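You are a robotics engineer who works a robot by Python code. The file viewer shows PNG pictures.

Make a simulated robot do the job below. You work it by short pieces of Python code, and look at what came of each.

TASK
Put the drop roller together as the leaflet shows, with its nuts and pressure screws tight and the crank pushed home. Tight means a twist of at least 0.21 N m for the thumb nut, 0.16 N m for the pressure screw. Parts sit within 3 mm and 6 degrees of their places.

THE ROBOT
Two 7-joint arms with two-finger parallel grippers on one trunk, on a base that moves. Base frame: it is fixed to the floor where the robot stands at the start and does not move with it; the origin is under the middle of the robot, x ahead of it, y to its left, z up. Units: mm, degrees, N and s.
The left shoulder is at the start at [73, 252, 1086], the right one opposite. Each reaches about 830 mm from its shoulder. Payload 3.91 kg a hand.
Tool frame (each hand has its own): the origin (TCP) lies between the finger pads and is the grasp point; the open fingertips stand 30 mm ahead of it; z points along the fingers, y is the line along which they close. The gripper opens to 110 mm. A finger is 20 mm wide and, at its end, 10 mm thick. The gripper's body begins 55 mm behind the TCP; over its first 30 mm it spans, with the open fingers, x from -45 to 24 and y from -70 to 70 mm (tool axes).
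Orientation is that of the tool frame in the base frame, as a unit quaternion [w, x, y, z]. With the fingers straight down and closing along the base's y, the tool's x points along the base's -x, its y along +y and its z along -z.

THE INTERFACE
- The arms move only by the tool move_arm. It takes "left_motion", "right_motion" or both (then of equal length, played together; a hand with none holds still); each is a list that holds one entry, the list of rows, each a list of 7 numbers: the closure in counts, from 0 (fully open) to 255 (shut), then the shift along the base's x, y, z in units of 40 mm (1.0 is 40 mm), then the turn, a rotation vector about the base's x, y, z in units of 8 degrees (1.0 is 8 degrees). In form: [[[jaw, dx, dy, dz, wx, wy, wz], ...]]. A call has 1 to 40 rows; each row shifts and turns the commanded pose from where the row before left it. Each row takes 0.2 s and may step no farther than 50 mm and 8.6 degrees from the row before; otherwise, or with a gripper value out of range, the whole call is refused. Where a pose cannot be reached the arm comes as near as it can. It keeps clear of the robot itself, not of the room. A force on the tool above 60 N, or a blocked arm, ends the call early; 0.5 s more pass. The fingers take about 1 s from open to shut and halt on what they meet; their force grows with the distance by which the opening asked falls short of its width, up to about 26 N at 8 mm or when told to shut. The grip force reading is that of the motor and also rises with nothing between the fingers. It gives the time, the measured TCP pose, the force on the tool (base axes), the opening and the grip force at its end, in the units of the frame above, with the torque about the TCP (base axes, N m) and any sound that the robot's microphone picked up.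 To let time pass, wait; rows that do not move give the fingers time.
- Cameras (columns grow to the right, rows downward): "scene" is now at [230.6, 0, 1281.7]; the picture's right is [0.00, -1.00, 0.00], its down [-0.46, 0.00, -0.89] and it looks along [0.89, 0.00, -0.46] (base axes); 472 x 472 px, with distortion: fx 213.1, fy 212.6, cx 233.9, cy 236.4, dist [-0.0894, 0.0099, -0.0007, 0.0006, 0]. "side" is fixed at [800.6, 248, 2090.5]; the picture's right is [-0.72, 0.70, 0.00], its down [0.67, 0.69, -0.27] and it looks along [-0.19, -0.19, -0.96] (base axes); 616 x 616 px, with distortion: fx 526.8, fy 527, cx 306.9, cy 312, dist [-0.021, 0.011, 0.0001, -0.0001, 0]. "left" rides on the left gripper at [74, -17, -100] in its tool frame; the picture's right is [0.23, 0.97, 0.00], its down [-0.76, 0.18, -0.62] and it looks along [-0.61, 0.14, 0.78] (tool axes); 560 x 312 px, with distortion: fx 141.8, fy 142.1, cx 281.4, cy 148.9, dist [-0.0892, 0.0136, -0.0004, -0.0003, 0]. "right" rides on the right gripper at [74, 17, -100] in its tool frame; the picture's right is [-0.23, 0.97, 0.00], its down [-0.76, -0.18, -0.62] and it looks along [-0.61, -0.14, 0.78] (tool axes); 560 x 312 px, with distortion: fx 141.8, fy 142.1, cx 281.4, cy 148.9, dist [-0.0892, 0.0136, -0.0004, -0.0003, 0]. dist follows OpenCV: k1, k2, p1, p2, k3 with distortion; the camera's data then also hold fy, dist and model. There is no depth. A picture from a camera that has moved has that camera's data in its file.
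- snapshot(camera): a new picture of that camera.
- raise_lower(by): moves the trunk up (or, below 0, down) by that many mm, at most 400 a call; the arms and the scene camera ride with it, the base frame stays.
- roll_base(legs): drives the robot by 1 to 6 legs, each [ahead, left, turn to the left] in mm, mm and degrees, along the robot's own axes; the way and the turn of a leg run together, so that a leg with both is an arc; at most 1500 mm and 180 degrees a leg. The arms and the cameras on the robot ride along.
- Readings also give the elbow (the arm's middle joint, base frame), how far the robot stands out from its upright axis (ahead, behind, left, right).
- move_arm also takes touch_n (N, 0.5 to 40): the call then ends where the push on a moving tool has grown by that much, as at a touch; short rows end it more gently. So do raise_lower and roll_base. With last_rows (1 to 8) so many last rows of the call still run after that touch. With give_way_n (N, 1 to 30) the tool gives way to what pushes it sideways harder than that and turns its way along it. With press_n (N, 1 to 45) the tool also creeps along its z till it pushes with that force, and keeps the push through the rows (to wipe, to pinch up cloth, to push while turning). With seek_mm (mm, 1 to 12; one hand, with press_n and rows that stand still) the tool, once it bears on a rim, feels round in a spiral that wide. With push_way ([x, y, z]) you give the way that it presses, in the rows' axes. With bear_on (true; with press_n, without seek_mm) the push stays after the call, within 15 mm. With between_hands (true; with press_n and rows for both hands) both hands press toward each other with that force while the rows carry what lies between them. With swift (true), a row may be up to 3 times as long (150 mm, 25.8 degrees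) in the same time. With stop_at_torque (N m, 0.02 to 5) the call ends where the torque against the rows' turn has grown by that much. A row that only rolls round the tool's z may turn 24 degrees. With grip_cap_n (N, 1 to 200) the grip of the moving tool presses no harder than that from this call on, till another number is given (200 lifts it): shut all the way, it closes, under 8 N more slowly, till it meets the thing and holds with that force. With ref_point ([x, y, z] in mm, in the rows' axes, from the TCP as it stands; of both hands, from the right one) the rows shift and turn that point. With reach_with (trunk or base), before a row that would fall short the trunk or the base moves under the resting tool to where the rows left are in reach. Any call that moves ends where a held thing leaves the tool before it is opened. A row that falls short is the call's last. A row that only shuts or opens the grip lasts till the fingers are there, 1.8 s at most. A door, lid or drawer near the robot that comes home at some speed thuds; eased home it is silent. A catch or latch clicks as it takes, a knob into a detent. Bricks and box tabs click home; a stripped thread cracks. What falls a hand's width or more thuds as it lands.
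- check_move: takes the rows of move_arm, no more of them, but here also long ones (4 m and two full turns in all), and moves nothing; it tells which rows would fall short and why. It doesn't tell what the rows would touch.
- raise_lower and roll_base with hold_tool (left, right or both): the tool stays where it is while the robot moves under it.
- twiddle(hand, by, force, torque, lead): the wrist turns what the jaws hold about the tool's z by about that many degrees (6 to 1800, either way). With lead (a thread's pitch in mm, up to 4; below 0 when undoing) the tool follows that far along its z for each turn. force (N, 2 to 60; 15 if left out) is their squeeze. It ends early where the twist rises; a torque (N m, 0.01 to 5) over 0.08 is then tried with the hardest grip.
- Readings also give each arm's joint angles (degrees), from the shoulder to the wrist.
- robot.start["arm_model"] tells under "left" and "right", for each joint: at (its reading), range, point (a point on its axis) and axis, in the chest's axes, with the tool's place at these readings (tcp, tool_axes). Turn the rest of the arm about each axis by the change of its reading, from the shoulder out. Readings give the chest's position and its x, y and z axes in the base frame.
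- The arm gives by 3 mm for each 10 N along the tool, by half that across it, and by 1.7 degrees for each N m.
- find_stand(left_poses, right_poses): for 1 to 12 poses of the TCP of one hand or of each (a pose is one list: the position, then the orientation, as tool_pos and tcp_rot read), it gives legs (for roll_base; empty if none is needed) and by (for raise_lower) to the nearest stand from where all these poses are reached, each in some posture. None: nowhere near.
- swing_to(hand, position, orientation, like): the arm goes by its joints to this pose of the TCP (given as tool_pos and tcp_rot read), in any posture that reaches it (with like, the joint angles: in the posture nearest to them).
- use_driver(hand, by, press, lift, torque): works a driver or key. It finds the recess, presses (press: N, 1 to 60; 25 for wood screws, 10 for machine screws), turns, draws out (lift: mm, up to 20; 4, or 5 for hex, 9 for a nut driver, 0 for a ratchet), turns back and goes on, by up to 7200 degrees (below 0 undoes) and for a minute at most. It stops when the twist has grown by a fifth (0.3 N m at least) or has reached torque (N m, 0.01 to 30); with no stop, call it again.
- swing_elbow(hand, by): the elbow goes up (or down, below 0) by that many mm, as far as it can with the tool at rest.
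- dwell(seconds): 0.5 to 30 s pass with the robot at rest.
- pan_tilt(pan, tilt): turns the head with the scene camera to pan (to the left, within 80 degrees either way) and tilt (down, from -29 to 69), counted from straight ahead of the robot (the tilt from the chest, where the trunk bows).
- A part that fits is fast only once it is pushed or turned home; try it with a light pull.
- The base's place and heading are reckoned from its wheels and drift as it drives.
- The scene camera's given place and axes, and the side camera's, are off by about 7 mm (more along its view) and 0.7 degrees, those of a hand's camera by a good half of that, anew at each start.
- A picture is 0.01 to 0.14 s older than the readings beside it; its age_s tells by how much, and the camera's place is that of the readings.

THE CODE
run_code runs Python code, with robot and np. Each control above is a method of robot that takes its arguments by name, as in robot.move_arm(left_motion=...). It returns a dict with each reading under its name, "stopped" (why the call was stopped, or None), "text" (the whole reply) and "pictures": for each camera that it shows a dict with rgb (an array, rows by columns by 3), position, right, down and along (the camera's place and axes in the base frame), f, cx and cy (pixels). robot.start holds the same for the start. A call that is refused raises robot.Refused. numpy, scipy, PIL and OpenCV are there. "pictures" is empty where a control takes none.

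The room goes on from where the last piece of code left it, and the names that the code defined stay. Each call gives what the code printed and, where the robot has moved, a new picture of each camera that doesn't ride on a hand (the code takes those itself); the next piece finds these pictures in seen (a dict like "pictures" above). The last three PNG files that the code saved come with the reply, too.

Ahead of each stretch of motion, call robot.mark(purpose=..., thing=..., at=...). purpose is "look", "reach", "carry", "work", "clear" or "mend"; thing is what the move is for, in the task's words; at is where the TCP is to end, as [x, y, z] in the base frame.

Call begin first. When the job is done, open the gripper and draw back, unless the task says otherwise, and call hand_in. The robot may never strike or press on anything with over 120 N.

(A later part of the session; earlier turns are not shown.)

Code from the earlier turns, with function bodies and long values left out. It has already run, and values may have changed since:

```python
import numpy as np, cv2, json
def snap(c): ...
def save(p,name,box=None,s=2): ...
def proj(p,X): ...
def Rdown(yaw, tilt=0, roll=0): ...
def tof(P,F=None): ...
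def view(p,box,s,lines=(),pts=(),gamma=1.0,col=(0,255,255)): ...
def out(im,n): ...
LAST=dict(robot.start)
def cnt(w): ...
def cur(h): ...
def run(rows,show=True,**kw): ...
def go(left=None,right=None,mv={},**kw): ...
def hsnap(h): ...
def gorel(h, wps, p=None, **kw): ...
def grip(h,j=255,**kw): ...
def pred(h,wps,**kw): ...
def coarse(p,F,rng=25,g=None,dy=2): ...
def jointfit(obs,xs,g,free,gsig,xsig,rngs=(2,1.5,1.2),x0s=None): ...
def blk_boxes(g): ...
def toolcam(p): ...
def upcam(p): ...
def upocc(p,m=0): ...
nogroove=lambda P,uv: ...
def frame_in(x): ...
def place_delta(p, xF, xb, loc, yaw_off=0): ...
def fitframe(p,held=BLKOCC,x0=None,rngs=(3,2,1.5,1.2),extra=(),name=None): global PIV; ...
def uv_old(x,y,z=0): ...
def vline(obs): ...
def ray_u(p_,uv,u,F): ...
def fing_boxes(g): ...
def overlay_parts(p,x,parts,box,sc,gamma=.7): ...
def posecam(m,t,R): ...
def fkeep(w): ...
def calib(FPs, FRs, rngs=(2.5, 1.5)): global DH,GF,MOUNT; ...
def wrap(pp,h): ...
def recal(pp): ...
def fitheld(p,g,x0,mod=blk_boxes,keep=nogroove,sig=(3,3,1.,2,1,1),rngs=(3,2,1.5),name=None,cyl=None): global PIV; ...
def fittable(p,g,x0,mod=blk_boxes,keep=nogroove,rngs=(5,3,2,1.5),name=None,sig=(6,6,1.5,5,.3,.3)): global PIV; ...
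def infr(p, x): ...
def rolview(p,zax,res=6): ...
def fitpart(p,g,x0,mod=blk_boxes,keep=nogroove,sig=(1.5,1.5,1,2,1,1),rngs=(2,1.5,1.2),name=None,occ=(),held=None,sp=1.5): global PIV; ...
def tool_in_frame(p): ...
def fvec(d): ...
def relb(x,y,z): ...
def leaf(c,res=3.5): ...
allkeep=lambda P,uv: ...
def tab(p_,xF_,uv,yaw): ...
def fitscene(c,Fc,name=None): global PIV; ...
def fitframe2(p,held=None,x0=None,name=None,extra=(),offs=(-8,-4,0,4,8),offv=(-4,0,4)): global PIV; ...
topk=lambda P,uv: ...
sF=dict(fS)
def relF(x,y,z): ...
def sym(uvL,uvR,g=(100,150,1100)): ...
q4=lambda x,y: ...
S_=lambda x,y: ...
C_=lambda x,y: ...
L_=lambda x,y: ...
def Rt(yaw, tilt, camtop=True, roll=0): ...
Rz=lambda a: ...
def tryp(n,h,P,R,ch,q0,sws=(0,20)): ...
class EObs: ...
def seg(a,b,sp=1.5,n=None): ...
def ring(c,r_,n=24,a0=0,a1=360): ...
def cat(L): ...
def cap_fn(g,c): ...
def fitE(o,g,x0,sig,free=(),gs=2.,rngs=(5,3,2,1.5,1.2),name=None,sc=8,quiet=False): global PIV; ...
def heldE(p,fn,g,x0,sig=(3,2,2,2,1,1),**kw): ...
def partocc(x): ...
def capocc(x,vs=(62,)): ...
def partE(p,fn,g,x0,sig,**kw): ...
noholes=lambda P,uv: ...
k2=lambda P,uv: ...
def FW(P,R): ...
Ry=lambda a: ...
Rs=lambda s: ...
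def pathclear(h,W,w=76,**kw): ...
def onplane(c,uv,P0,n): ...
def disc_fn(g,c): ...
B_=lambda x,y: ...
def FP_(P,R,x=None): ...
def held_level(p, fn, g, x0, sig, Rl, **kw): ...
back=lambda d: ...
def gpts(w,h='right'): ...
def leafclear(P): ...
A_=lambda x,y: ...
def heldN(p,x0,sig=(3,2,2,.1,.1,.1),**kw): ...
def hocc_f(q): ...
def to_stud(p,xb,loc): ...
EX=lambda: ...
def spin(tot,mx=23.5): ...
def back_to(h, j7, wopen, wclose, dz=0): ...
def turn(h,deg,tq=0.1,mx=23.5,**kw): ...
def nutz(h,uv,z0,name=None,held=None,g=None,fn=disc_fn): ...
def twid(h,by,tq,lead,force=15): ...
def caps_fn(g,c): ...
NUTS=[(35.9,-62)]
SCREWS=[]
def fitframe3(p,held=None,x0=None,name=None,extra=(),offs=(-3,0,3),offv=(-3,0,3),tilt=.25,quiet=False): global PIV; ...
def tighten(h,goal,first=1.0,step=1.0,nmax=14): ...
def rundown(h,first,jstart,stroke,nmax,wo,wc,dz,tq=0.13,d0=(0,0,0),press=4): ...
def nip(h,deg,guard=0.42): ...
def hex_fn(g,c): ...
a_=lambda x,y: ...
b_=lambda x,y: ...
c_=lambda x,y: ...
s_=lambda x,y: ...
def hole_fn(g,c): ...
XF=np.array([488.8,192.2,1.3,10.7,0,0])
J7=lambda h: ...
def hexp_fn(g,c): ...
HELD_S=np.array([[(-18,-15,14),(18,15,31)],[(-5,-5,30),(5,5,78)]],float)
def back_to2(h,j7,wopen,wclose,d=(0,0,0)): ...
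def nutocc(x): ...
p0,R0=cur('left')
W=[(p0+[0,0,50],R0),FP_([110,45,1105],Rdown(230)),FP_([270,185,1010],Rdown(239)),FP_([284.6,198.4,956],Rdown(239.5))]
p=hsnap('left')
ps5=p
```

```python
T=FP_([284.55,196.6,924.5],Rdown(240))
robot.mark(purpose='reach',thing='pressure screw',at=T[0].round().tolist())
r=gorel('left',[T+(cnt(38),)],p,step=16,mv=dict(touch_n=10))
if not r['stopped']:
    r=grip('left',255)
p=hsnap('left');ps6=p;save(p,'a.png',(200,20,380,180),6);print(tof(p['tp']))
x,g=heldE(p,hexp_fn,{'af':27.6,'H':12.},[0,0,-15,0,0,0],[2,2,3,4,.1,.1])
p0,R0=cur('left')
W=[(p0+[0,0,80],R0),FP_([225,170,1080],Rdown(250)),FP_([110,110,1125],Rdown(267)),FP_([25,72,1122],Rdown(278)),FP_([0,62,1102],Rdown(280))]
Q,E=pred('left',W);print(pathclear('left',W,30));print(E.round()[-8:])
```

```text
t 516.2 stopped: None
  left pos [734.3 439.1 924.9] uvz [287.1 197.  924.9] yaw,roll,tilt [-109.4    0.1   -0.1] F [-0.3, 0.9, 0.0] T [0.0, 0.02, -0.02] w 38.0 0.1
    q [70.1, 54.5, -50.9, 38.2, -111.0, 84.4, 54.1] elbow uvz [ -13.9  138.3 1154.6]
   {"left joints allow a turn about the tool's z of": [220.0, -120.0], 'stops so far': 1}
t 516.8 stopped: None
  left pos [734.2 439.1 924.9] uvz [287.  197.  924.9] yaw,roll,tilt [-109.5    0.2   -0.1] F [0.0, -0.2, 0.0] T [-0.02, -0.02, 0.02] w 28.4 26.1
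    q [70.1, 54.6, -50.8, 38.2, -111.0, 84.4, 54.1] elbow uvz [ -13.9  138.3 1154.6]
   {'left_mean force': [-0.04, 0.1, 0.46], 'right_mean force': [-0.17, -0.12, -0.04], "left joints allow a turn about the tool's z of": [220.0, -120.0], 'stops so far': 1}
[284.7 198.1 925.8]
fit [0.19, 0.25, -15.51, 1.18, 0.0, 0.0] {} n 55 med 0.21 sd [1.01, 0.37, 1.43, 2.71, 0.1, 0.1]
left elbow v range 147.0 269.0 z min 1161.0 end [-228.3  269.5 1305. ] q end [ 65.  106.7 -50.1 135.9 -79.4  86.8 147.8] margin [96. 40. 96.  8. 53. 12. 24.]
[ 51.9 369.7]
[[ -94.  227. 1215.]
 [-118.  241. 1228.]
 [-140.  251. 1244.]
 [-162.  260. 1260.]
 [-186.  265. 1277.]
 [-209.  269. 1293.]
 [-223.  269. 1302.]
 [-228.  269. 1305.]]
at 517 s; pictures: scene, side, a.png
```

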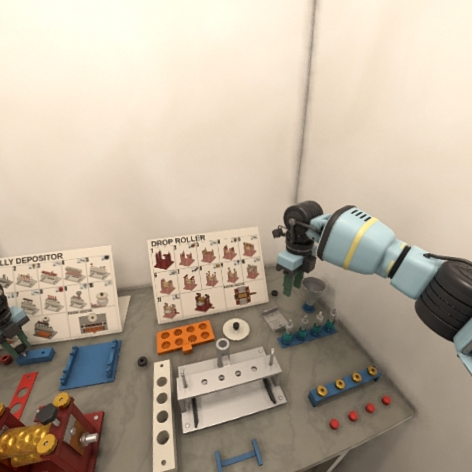

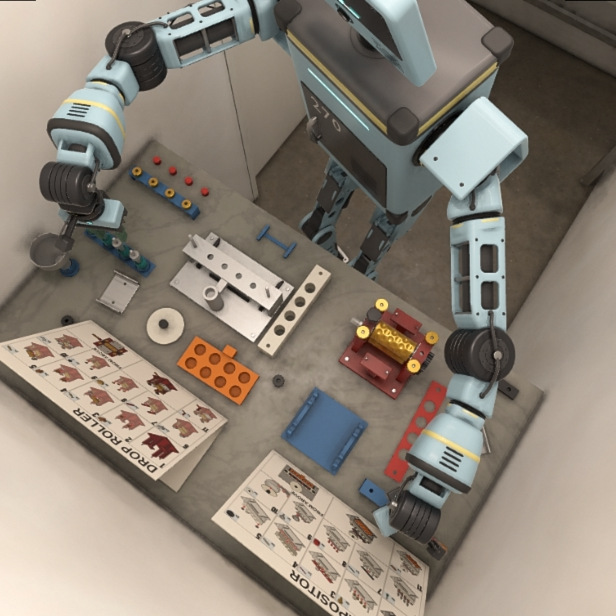

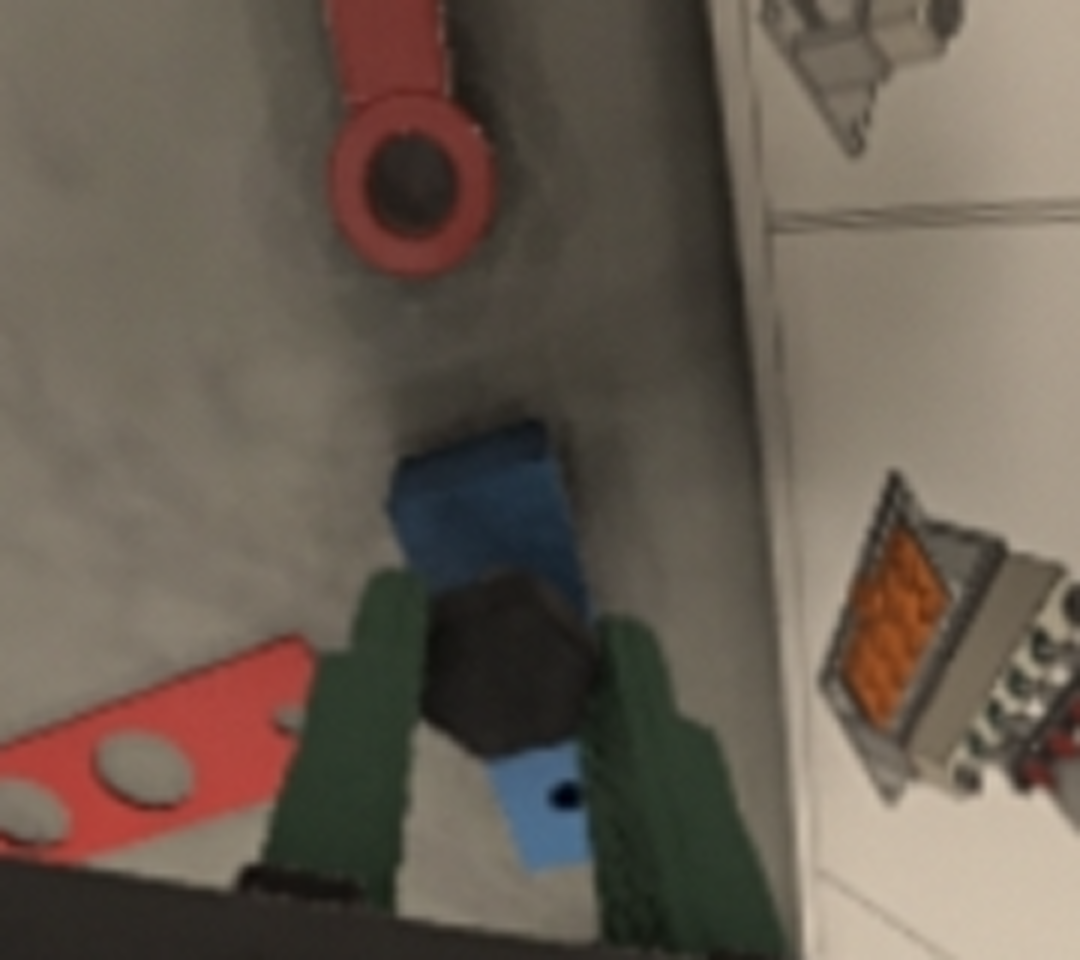

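```python
robot.mark(purpose='carry',thing='pressure screw',at=W[-1][0].round().tolist())
r=go(left=W)
p=hsnap('left');ps7=p;save(p,'c.png',(220,60,360,170),8);print(tof(p['tp']))
xF=fitframe3(p,HELD_S,name='a.png');print(tool_in_frame(p))
x,g=heldE(p,hexp_fn,{'af':27.6,'H':12.},[0,0,-15,0,0,0],[2,2,3,4,.1,.1])
c=infr(p,xF);o=fitE(EObs(c,hole_fn,[]),{'hr':4.1},[0,62,1007.1,0,0,0],[2,2,.05,.1,.1,.1],free=('hr',),rngs=(2,1.5,1.2))
out(view(upcam(p),(262,92,304,132),24,lines=[((0.3,0,-30),(0.3,0,-79))],pts=[(0.3,0,-z) for z in(60,65,70,75,80)],gamma=.8),'b.png')
```

```text
t 519.8 stopped: None
  left pos [ 475.4  253.7 1104.3] uvz [  -1.7   62.9 1104.3] yaw,roll,tilt [-69.3   0.1   0.1] F [-0.4, -0.4, 0.5] T [-0.02, 0.02, 0.02] w 28.4 26.3
    q [67.7, 107.4, -51.7, 136.1, -79.1, 87.1, 147.2] elbow uvz [-233.1  268.9 1304. ]
   {"left joints allow a turn about the tool's z of": [320.0, -20.0], 'stops so far': 1}
[  -2.4   62.8 1104.7]
fit [488.91, 193.13, 1.75, 10.64, -0.03, 0.0] n 392 med px 0.15 sd [0.26, 0.34, 1.03, 0.21, 0.18, 0.14]
(array([  -2.7,   62. , 1102.9]), array([-79.9,  -0.2,   0.1]))
fit [0.08, 0.39, -15.31, -0.2, 0.0, 0.0] {} n 56 med 0.2 sd [0.7, 0.36, 1.18, 2.09, 0.1, 0.1]
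fit [-0.31, 62.49, 1007.1, -0.0, -0.0, -0.0] {'hr': 3.79} n 16 med 0.01 sd [0.46, 0.48, 0.05, 0.1, 0.1, 0.1, 0.33]
at 520 s; pictures: scene, side, c.png, a.png, b.png
```

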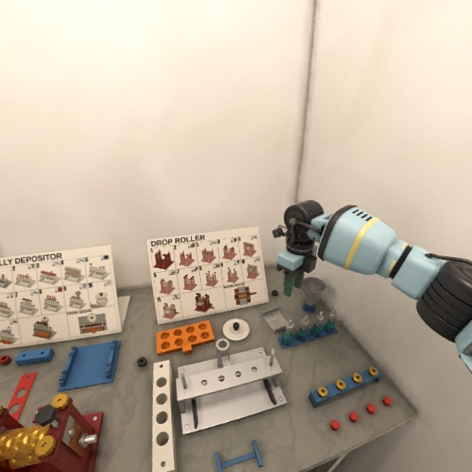

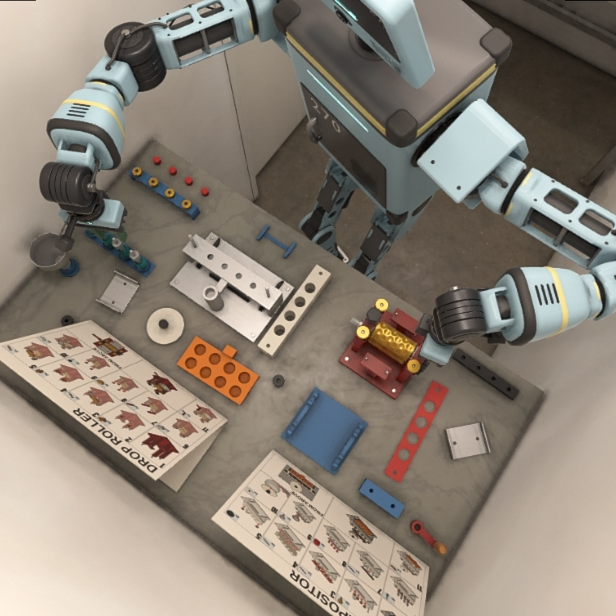

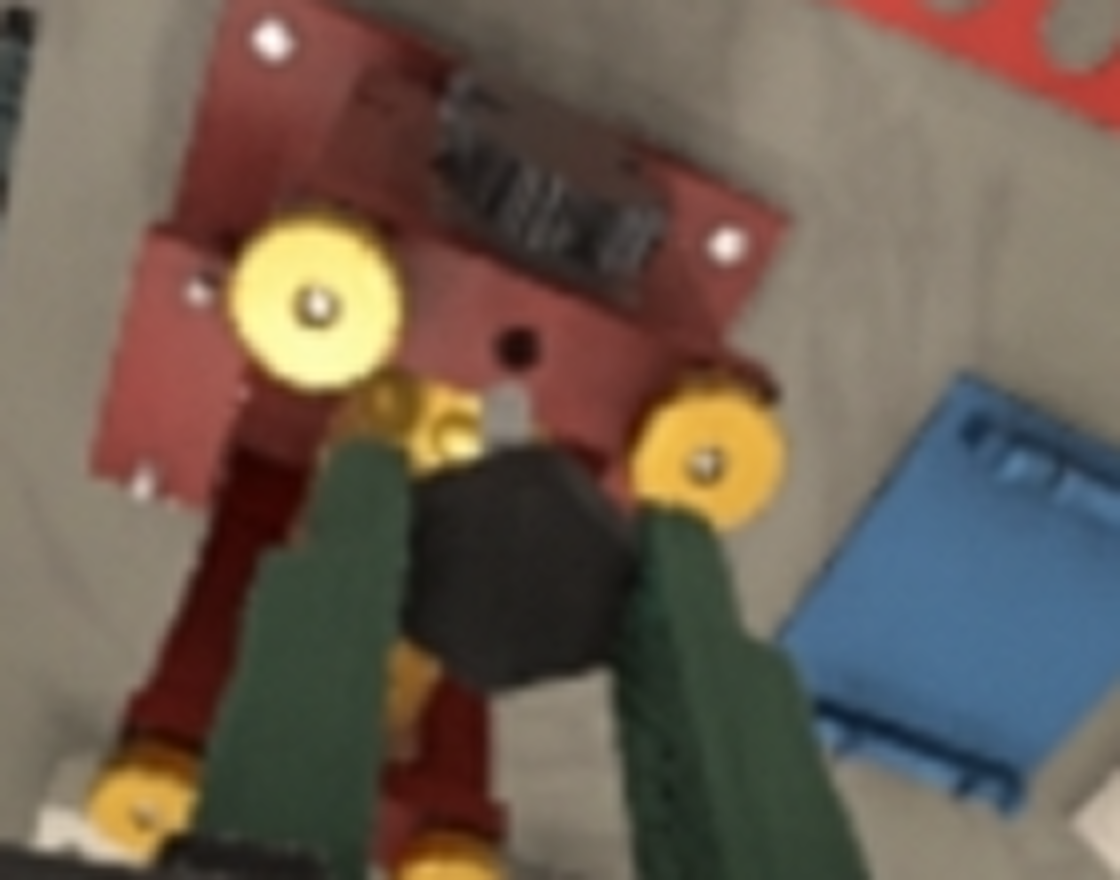

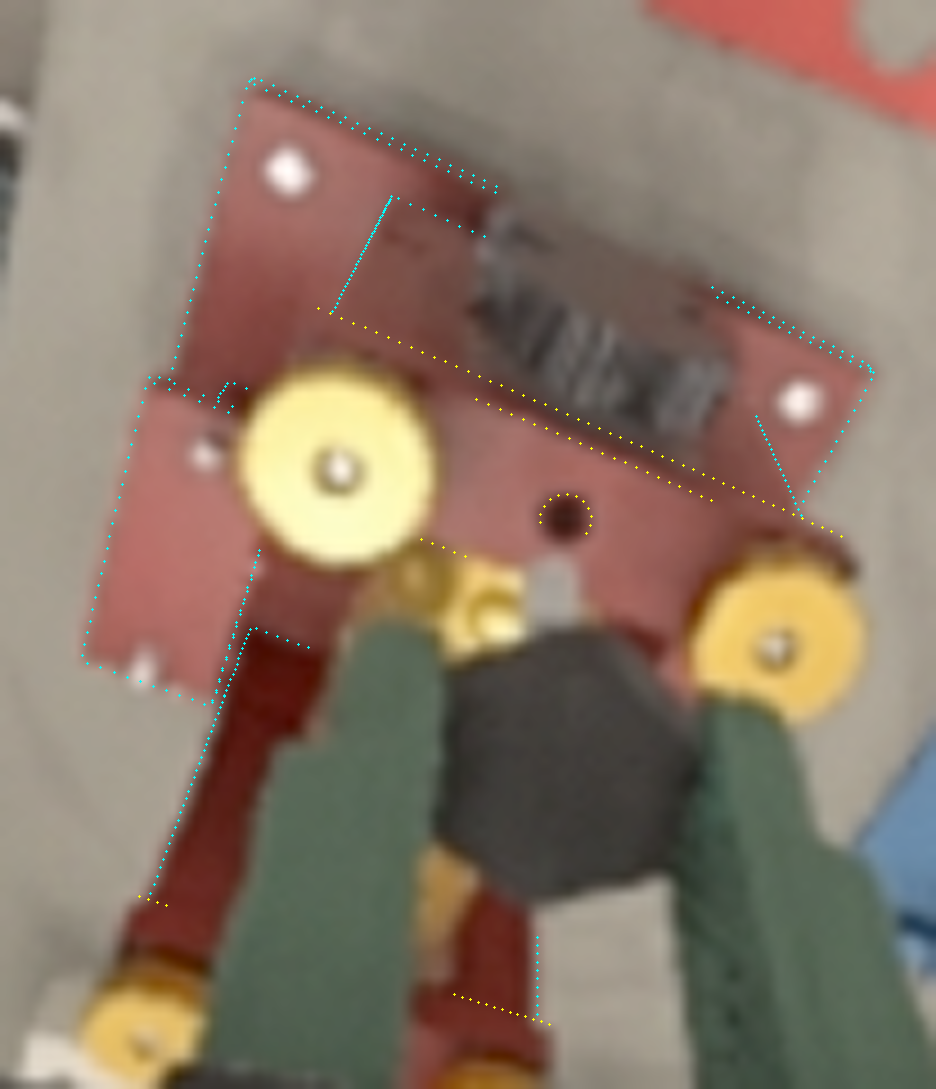

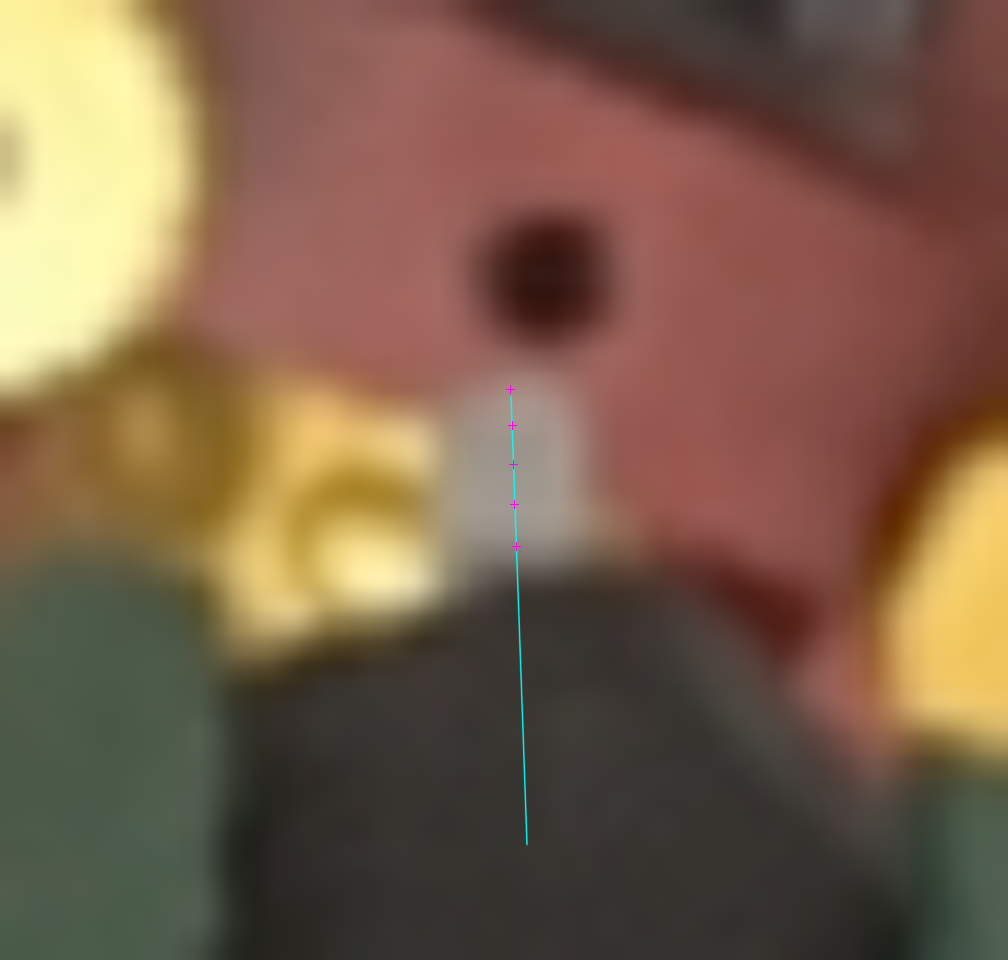

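```python
d=to_stud(p,np.array([0.2,0.15,0]),[-0.3,62.3,1102.9]);d[2]=0;print(d)
p0,R0=cur('left')
robot.mark(purpose='carry',thing='pressure screw',at=(p0+d+[0,0,-30]).round().tolist())
rows=[[255,*((d+[0,0,-5])/40),0,0,0],[255,0,0,-6/40,0,0,0],[255,0,0,-4/40,0,0,0]]+[[255,0,0,-2.5/40,0,0,0]]*8
r=run({'left':rows},touch_n=6)
p=hsnap('left');ps8=p;save(p,'b.png',(220,60,360,170),8)
xF=fitframe3(p,HELD_S,offs=(0,),offv=(0,));print(tool_in_frame(p))
```

```text
[2.  0.9 0. ]
t 522.8 stopped: stopped in row 11 (left hand): the force on the tool changed by as much as was asked; the commanded pose now lies on the row's line, as far along as the tool got
  left pos [ 477.1  253.8 1072.9] uvz [  -0.1   62.7 1072.9] yaw,roll,tilt [-69.3   0.1   0.1] F [1.0, 1.0, 0.5] T [0.06, 0.01, -0.02] w 28.4 25.9
    q [64.7, 107.0, -56.0, 136.4, -84.0, 81.8, 147.5] elbow uvz [-224.7  269.7 1304.6]
   {"left joints allow a turn about the tool's z of": [320.0, -20.0], 'stops so far': 1, 'stopped in row 11 (left hand)': "the force on the tool changed by as much as was asked; the commanded pose now lies on the row's line, as far along as the tool got"}
fit [488.56, 191.73, 0.8, 10.65, -0.1, 0.18] n 357 med px 0.16 sd [0.34, 0.32, 0.86, 0.21, 0.24, 0.17]
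(array([   0.1,   63. , 1071.6]), array([-79.9,  -0.4,  -0. ]))
at 523 s; pictures: scene, side, b.png
```

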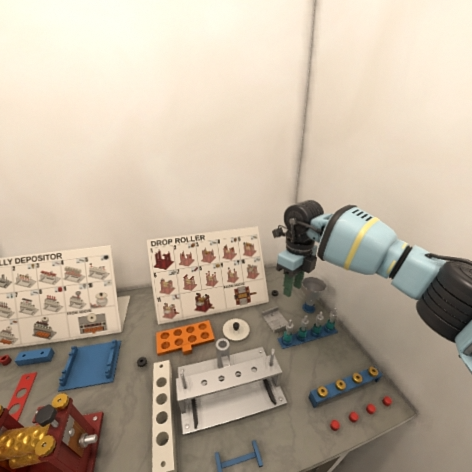

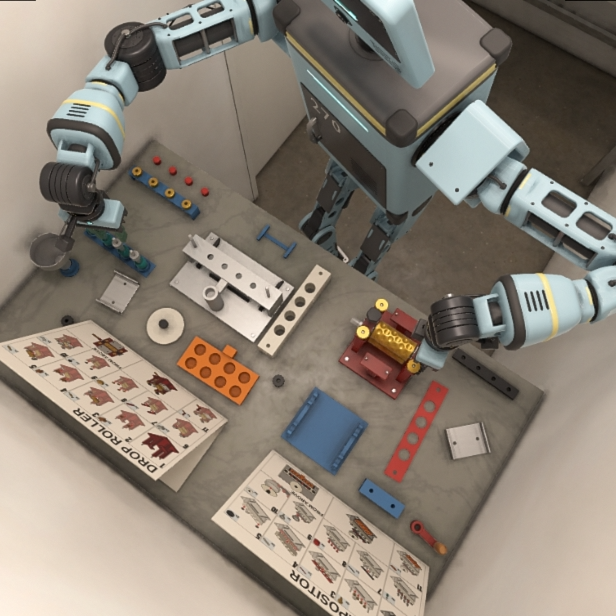

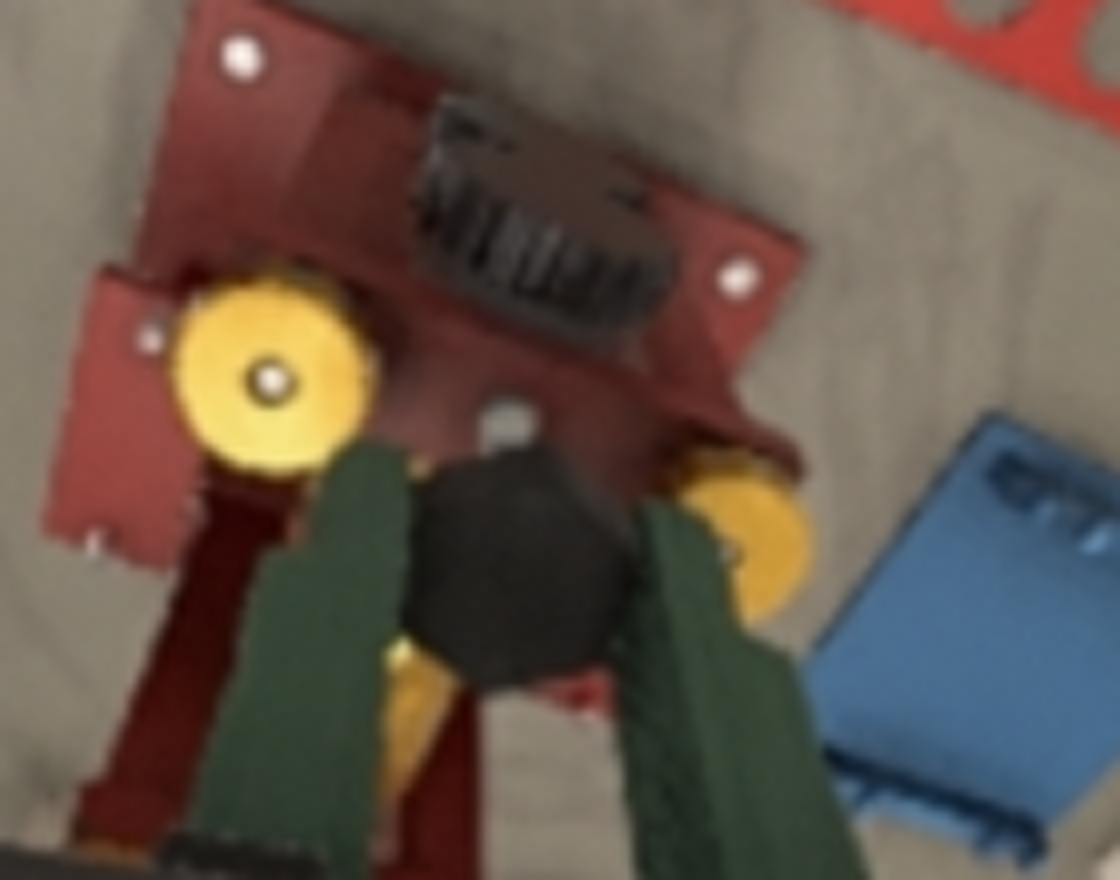

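```python
robot.mark(purpose='work',thing='pressure screw',at=cur('left')[0].round().tolist())
j0=J7('left');print(j0)
tot=rundown('left',300,j0,300,0,40,25.7,-1.0)
if not LAST['stopped']:
  for k in range(5):
    if tof(LAST['left_elbow'])[1]>279: print('elbow');break
    F=np.array(LAST['left_wrist_force']);d=np.r_[np.clip(F[:2]*.12,-1,1),-0.6 if k else 0]
    r=back_to2('left',J7('left')-300,40,25.7,d=d)
    print('w',r['left_gripper_width'],r['left_grip_force'],r['left_wrist_force'],r['left_torque'])
    a0=J7('left');r=turn('left',300,tq=0.09);tot+=J7('left')-a0
    p=hsnap('left');x,g=heldE(p,hexp_fn,{'af':27.6,'H':12.},[0,0,-14,0,0,0],[.7,2,3,4,.1,.1],name='a.png',sc=14)
    if r['stopped']: break
print(tot);save(p,'b.png',(220,60,360,170),8)
```

```text
-147.5
t 527.1 stopped: None
  left pos [ 477.8  253.9 1072. ] uvz [   0.6   62.7 1072. ] yaw,roll,tilt [-9.4  0.1  0.1] F [-1.3, 1.2, 2.9] T [-0.02, 0.03, 0.06] w 28.4 26.2
    q [61.4, 107.5, -53.6, 136.4, -83.9, 80.6, -152.5] elbow uvz [-225.3  266.5 1309.4]
   {"left joints allow a turn about the tool's z of": [20.0, -320.0], 'stops so far': 1}
total 300.0
w 28.7 10.1 [-2.0, 0.3, 0.4] [-0.03, 0.21, -0.04]
t 534.7 turned 300 j7 152.8 j6 81.0 z 1070.7 F [-3.9, -1.2, -0.3] T [0.03, 0.09, 0.0] w 28.8 10.2 el [-225.  265. 1307.] None {}
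fit [0.04, 0.27, -14.08, 0.74, 0.0, -0.0] {} n 59 med 0.17 sd [0.51, 0.29, 0.83, 2.02, 0.1, 0.1]
w 28.8 7.8 [0.0, 0.4, -0.3] [-0.05, 0.05, 0.05]
t 542.0 turned 300 j7 152.2 j6 80.8 z 1071.1 F [-3.4, -0.2, 0.2] T [-0.02, 0.05, 0.02] w 28.6 8.0 el [-224.  268. 1304.] None {}
fit [0.02, 0.12, -15.31, 1.75, 0.0, -0.0] {} n 59 med 0.17 sd [0.53, 0.3, 0.89, 2.2, 0.1, 0.1]
w 28.6 8.2 [-2.1, -0.9, 0.9] [-0.04, 0.01, 0.03]
t 549.8 turned 300 j7 152.4 j6 79.9 z 1070.1 F [0.5, 0.5, -2.9] T [0.04, -0.03, -0.03] w 28.6 7.7 el [-226.  268. 1311.] None {}
fit [0.04, 0.07, -15.74, 2.17, -0.0, -0.0] {} n 57 med 0.15 sd [0.54, 0.27, 0.91, 2.41, 0.1, 0.1]
w 28.6 8.1 [-2.3, 0.6, 0.7] [0.02, 0.05, -0.03]
t 557.7 turned 227 j7 79.4 j6 79.3 z 1070.5 F [-0.1, 0.0, 1.7] T [-0.01, -0.04, -0.09] w 28.6 10.8 el [-225.  267. 1316.] stopped in row 12 (left hand): the torque grew by the amount asked; the commanded pose is now the measured one {}
fit [-0.17, 0.06, -18.69, 6.92, 0.0, 0.0] {} n 58 med 0.16 sd [0.69, 0.26, 1.1, 2.26, 0.1, 0.1]
1426.1
at 558 s; pictures: scene, side, a.png, b.png
```

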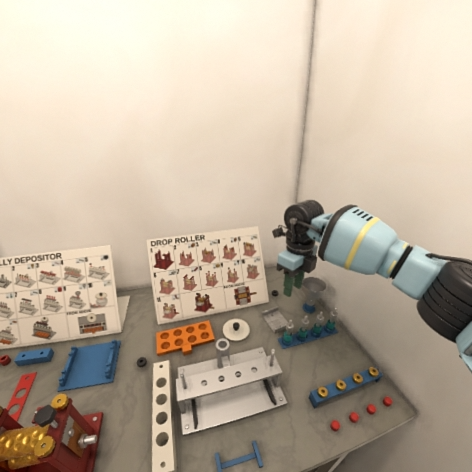

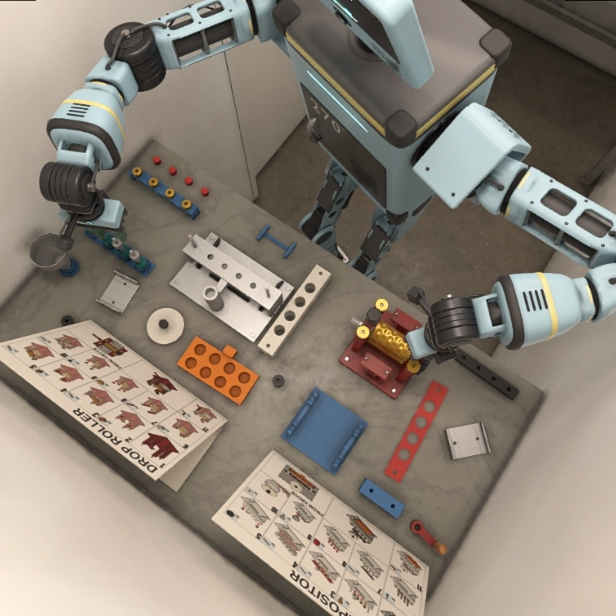

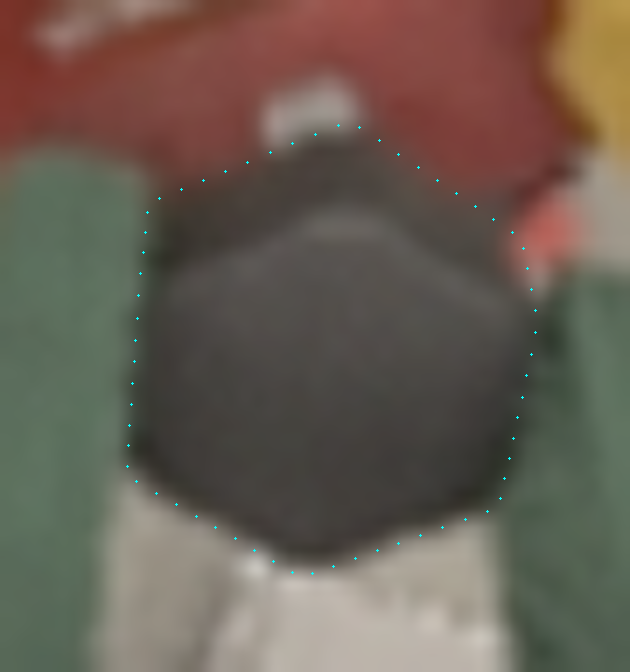

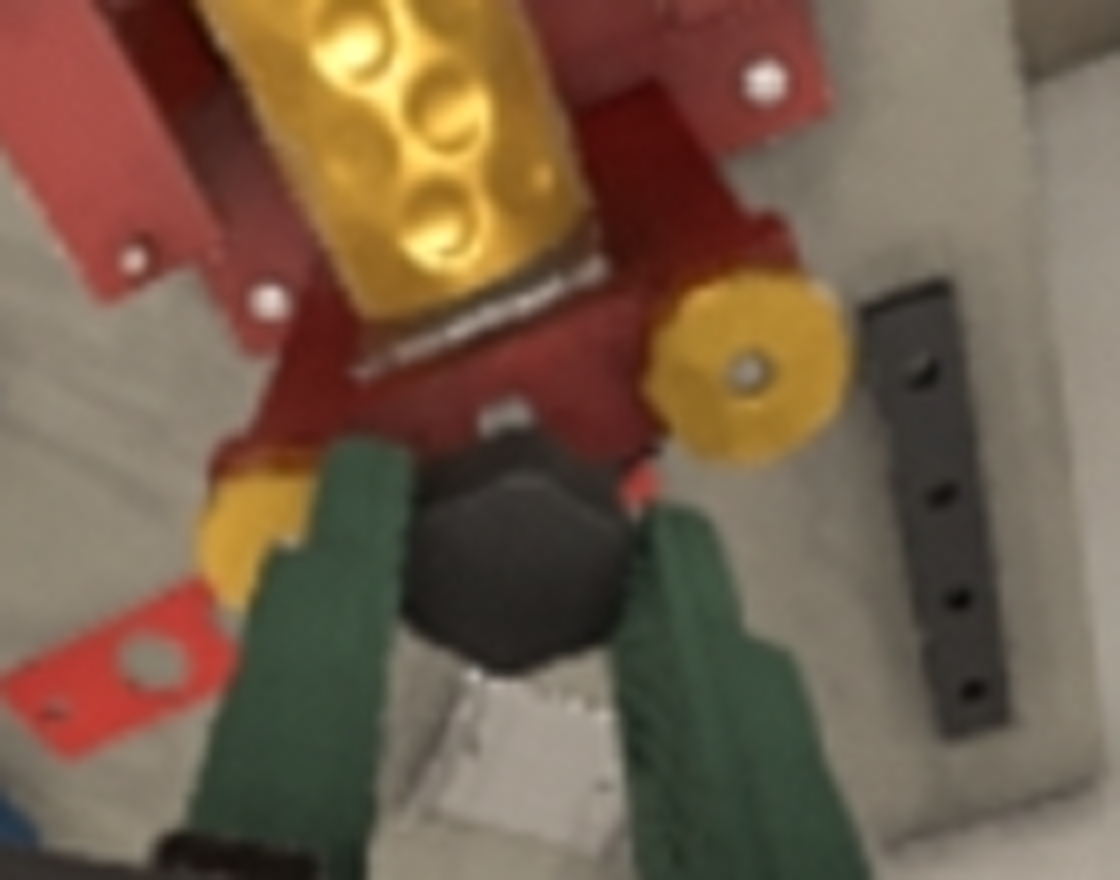

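```python
r=nip('left',19,guard=0.32)
p=hsnap('left');x,g=heldE(p,hexp_fn,{'af':27.6,'H':12.},[0,0,-18,3,0,0],[.7,2,3,4,.1,.1])
```

```text
560.4 [-0.03, 0.04, 0.29] [1.2, 0.1, 2.6] 97.9 28.5 None []
fit [-0.13, 0.12, -18.73, 6.68, -0.0, -0.0] {} n 60 med 0.15 sd [0.6, 0.25, 0.98, 2.01, 0.1, 0.1]
at 560 s; pictures: scene, side
```

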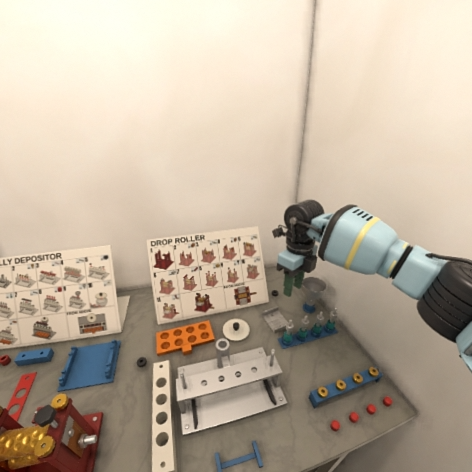

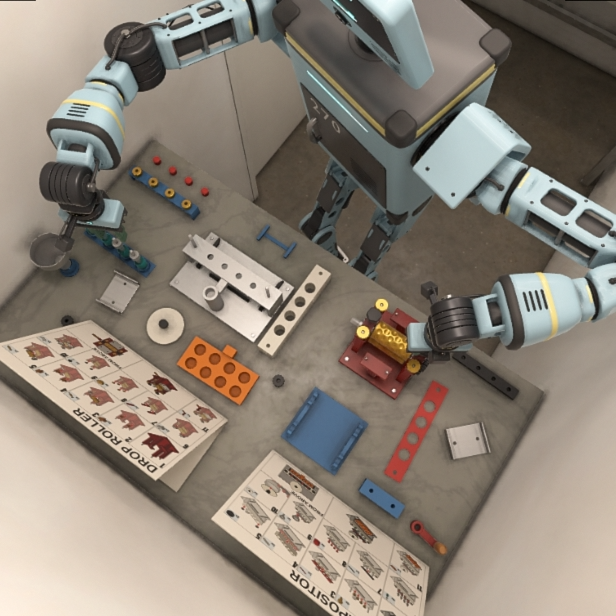

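```python
SCREWS.append(62)
s=snap('side');sF['rgb']=s['rgb']
uv=proj(sF,np.array([[66,264,855.]]))[0];print(uv)
out(view(sF,[uv[0]-36,uv[1]-36,uv[0]+36,uv[1]+36],14),'a.png')
for q,n in((ps5,'b.png'),(ps6,'c.png')):
    c=infr(q,XF);uv=proj(c,np.array([[66,264,858.]]))[0];print(uv,c['position'])
    out(view(c,[uv[0]-50,uv[1]-45,uv[0]+50,uv[1]+45],11),n)
```

```text
[467.1 439.3]
[139.  106.7] [ 302.3  270.6 1056.5]
[120.  116.6] [ 303.7  272.3 1025.6]
at 560 s; pictures: a.png, b.png, c.png
```

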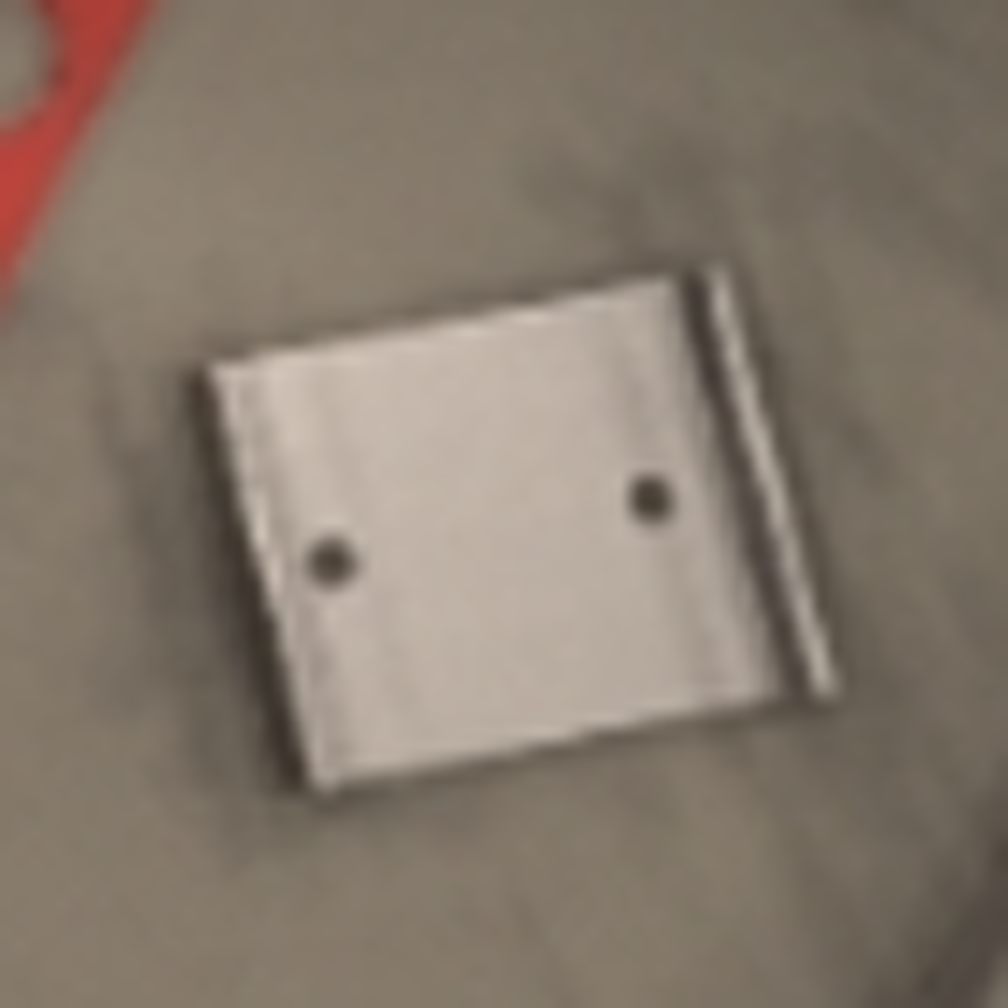

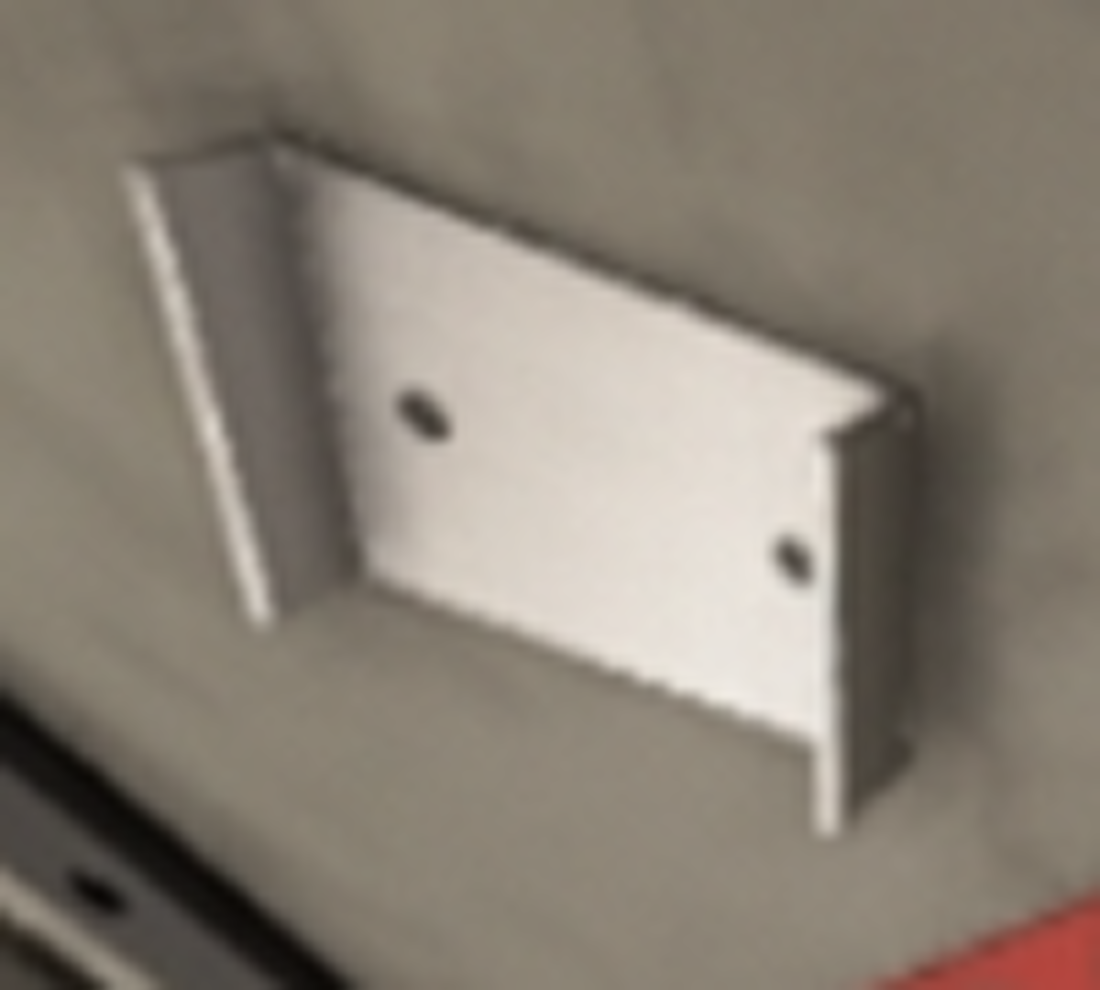

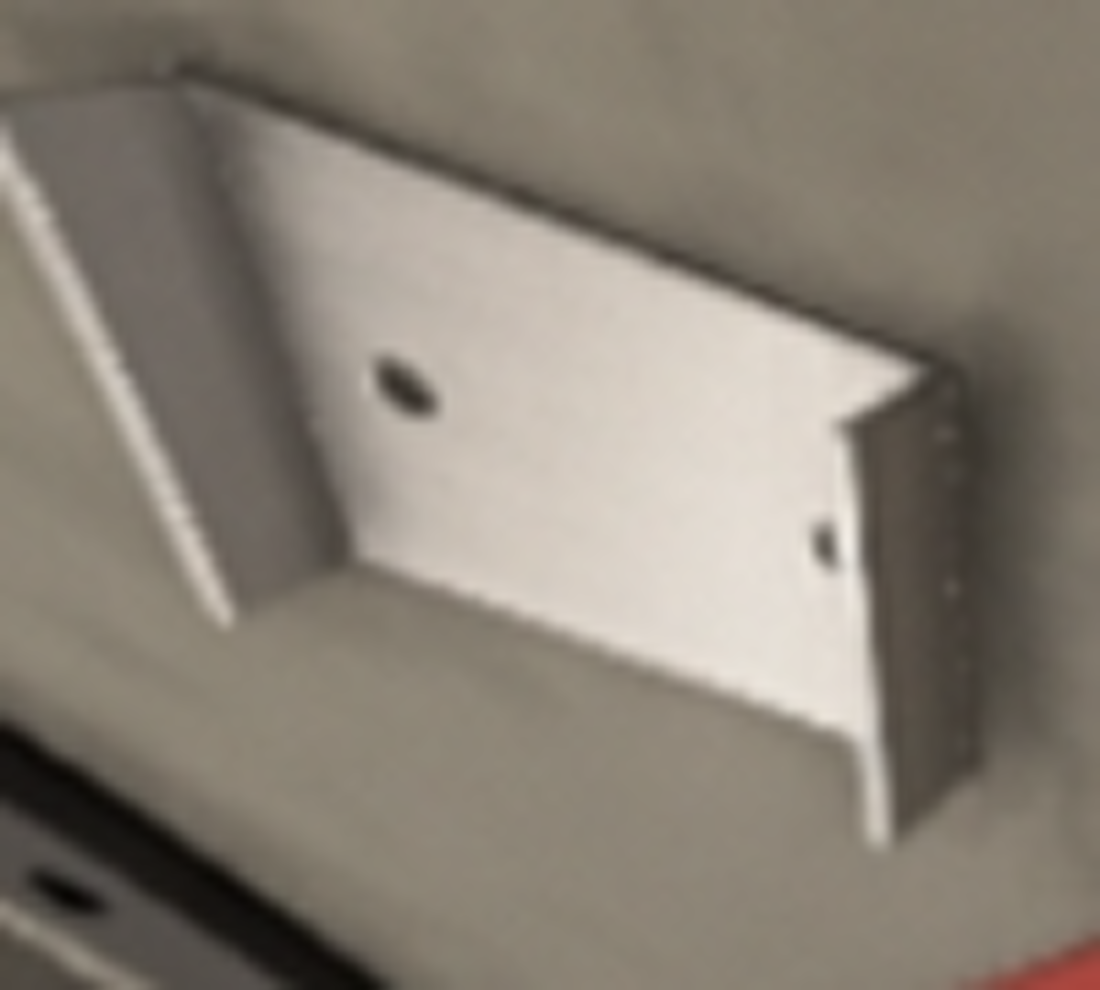

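```python
def tray_fn(g,c):
    l,w,H,t=g['l'],g['w'],g['H'],g['t'];L=[];c=np.array(c,float)
    def vis(X):
        X=np.atleast_2d(X);ok=np.ones(len(X),bool)
        for s in(1,-1):
            for yy in (s*w,s*(w-t)):
                k=(yy-X[:,1])/(c[1]-X[:,1]+1e-9);Y=X+k[:,None]*(c-X)
                ok&=~((k>1e-3)&(k<1)&(np.abs(Y[:,0])<l+1)&(Y[:,2]<H+1.5)&(Y[:,2]>-3)&(np.abs(X[:,1]-s*(w-t/2))>t))
        return ok
    for s in(1,-1):
        L+=[seg((s*l,-w+t+3,0),(s*l,w-t-3,0),n=36),seg((-l,s*w,H),(l,s*w,H),n=32),seg((-l,s*(w-t),H),(l,s*(w-t),H),n=32),ring((0,s*g['hy'],0),g['hr'],14)]
        for e in(1,-1):
            yy=s*(w-t) if s*c[1]<w-t else s*w
            L.append(seg((e*l,yy,2),(e*l,yy,H-1),n=8))
    P,D=cat(L);return P,D
GT={'l':33.5,'w':41.5,'H':17.,'t':3.,'hy':27.2,'hr':3.2}
O=[EObs(sF,tray_fn,[]),EObs(infr(ps5,XF),tray_fn,[]),EObs(infr(ps6,XF),tray_fn,[])]
res_=[]
for o,n in zip(O,('a.png','b.png','c.png')):
    x,g=fitE(o,GT,[69,263,853.2,45,0,0],[5,5,.3,4,.2,.2],free=('l','w','H','hy','hr'),gs=2.,rngs=(4,3,2,1.5,1.2),name=n,sc=11)
```

```text
fit [69.97, 262.72, 853.2, 45.52, 0.0, 0.01] {'l': 33.78, 'w': 43.31, 'H': 15.73, 'hy': 27.01, 'hr': 3.45} n 254 med 0.07 sd [0.5, 0.49, 0.3, 0.5, 0.2, 0.2, 0.28, 0.36, 2.42, 0.62, 0.45]
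fit [71.53, 262.71, 853.2, 45.48, 0.03, 0.03] {'l': 33.43, 'w': 42.27, 'H': 16.42, 'hy': 26.37, 'hr': 3.13} n 239 med 0.08 sd [0.49, 0.28, 0.3, 0.36, 0.22, 0.22, 0.23, 0.24, 0.51, 0.58, 0.38]
fit [72.62, 264.38, 853.2, 45.28, 0.0, -0.01] {'l': 33.3, 'w': 42.1, 'H': 16.49, 'hy': 26.33, 'hr': 3.33} n 236 med 0.07 sd [0.5, 0.21, 0.3, 0.31, 0.18, 0.19, 0.21, 0.21, 0.31, 0.45, 0.33]
at 560 s; pictures: a.png, b.png, c.png
```

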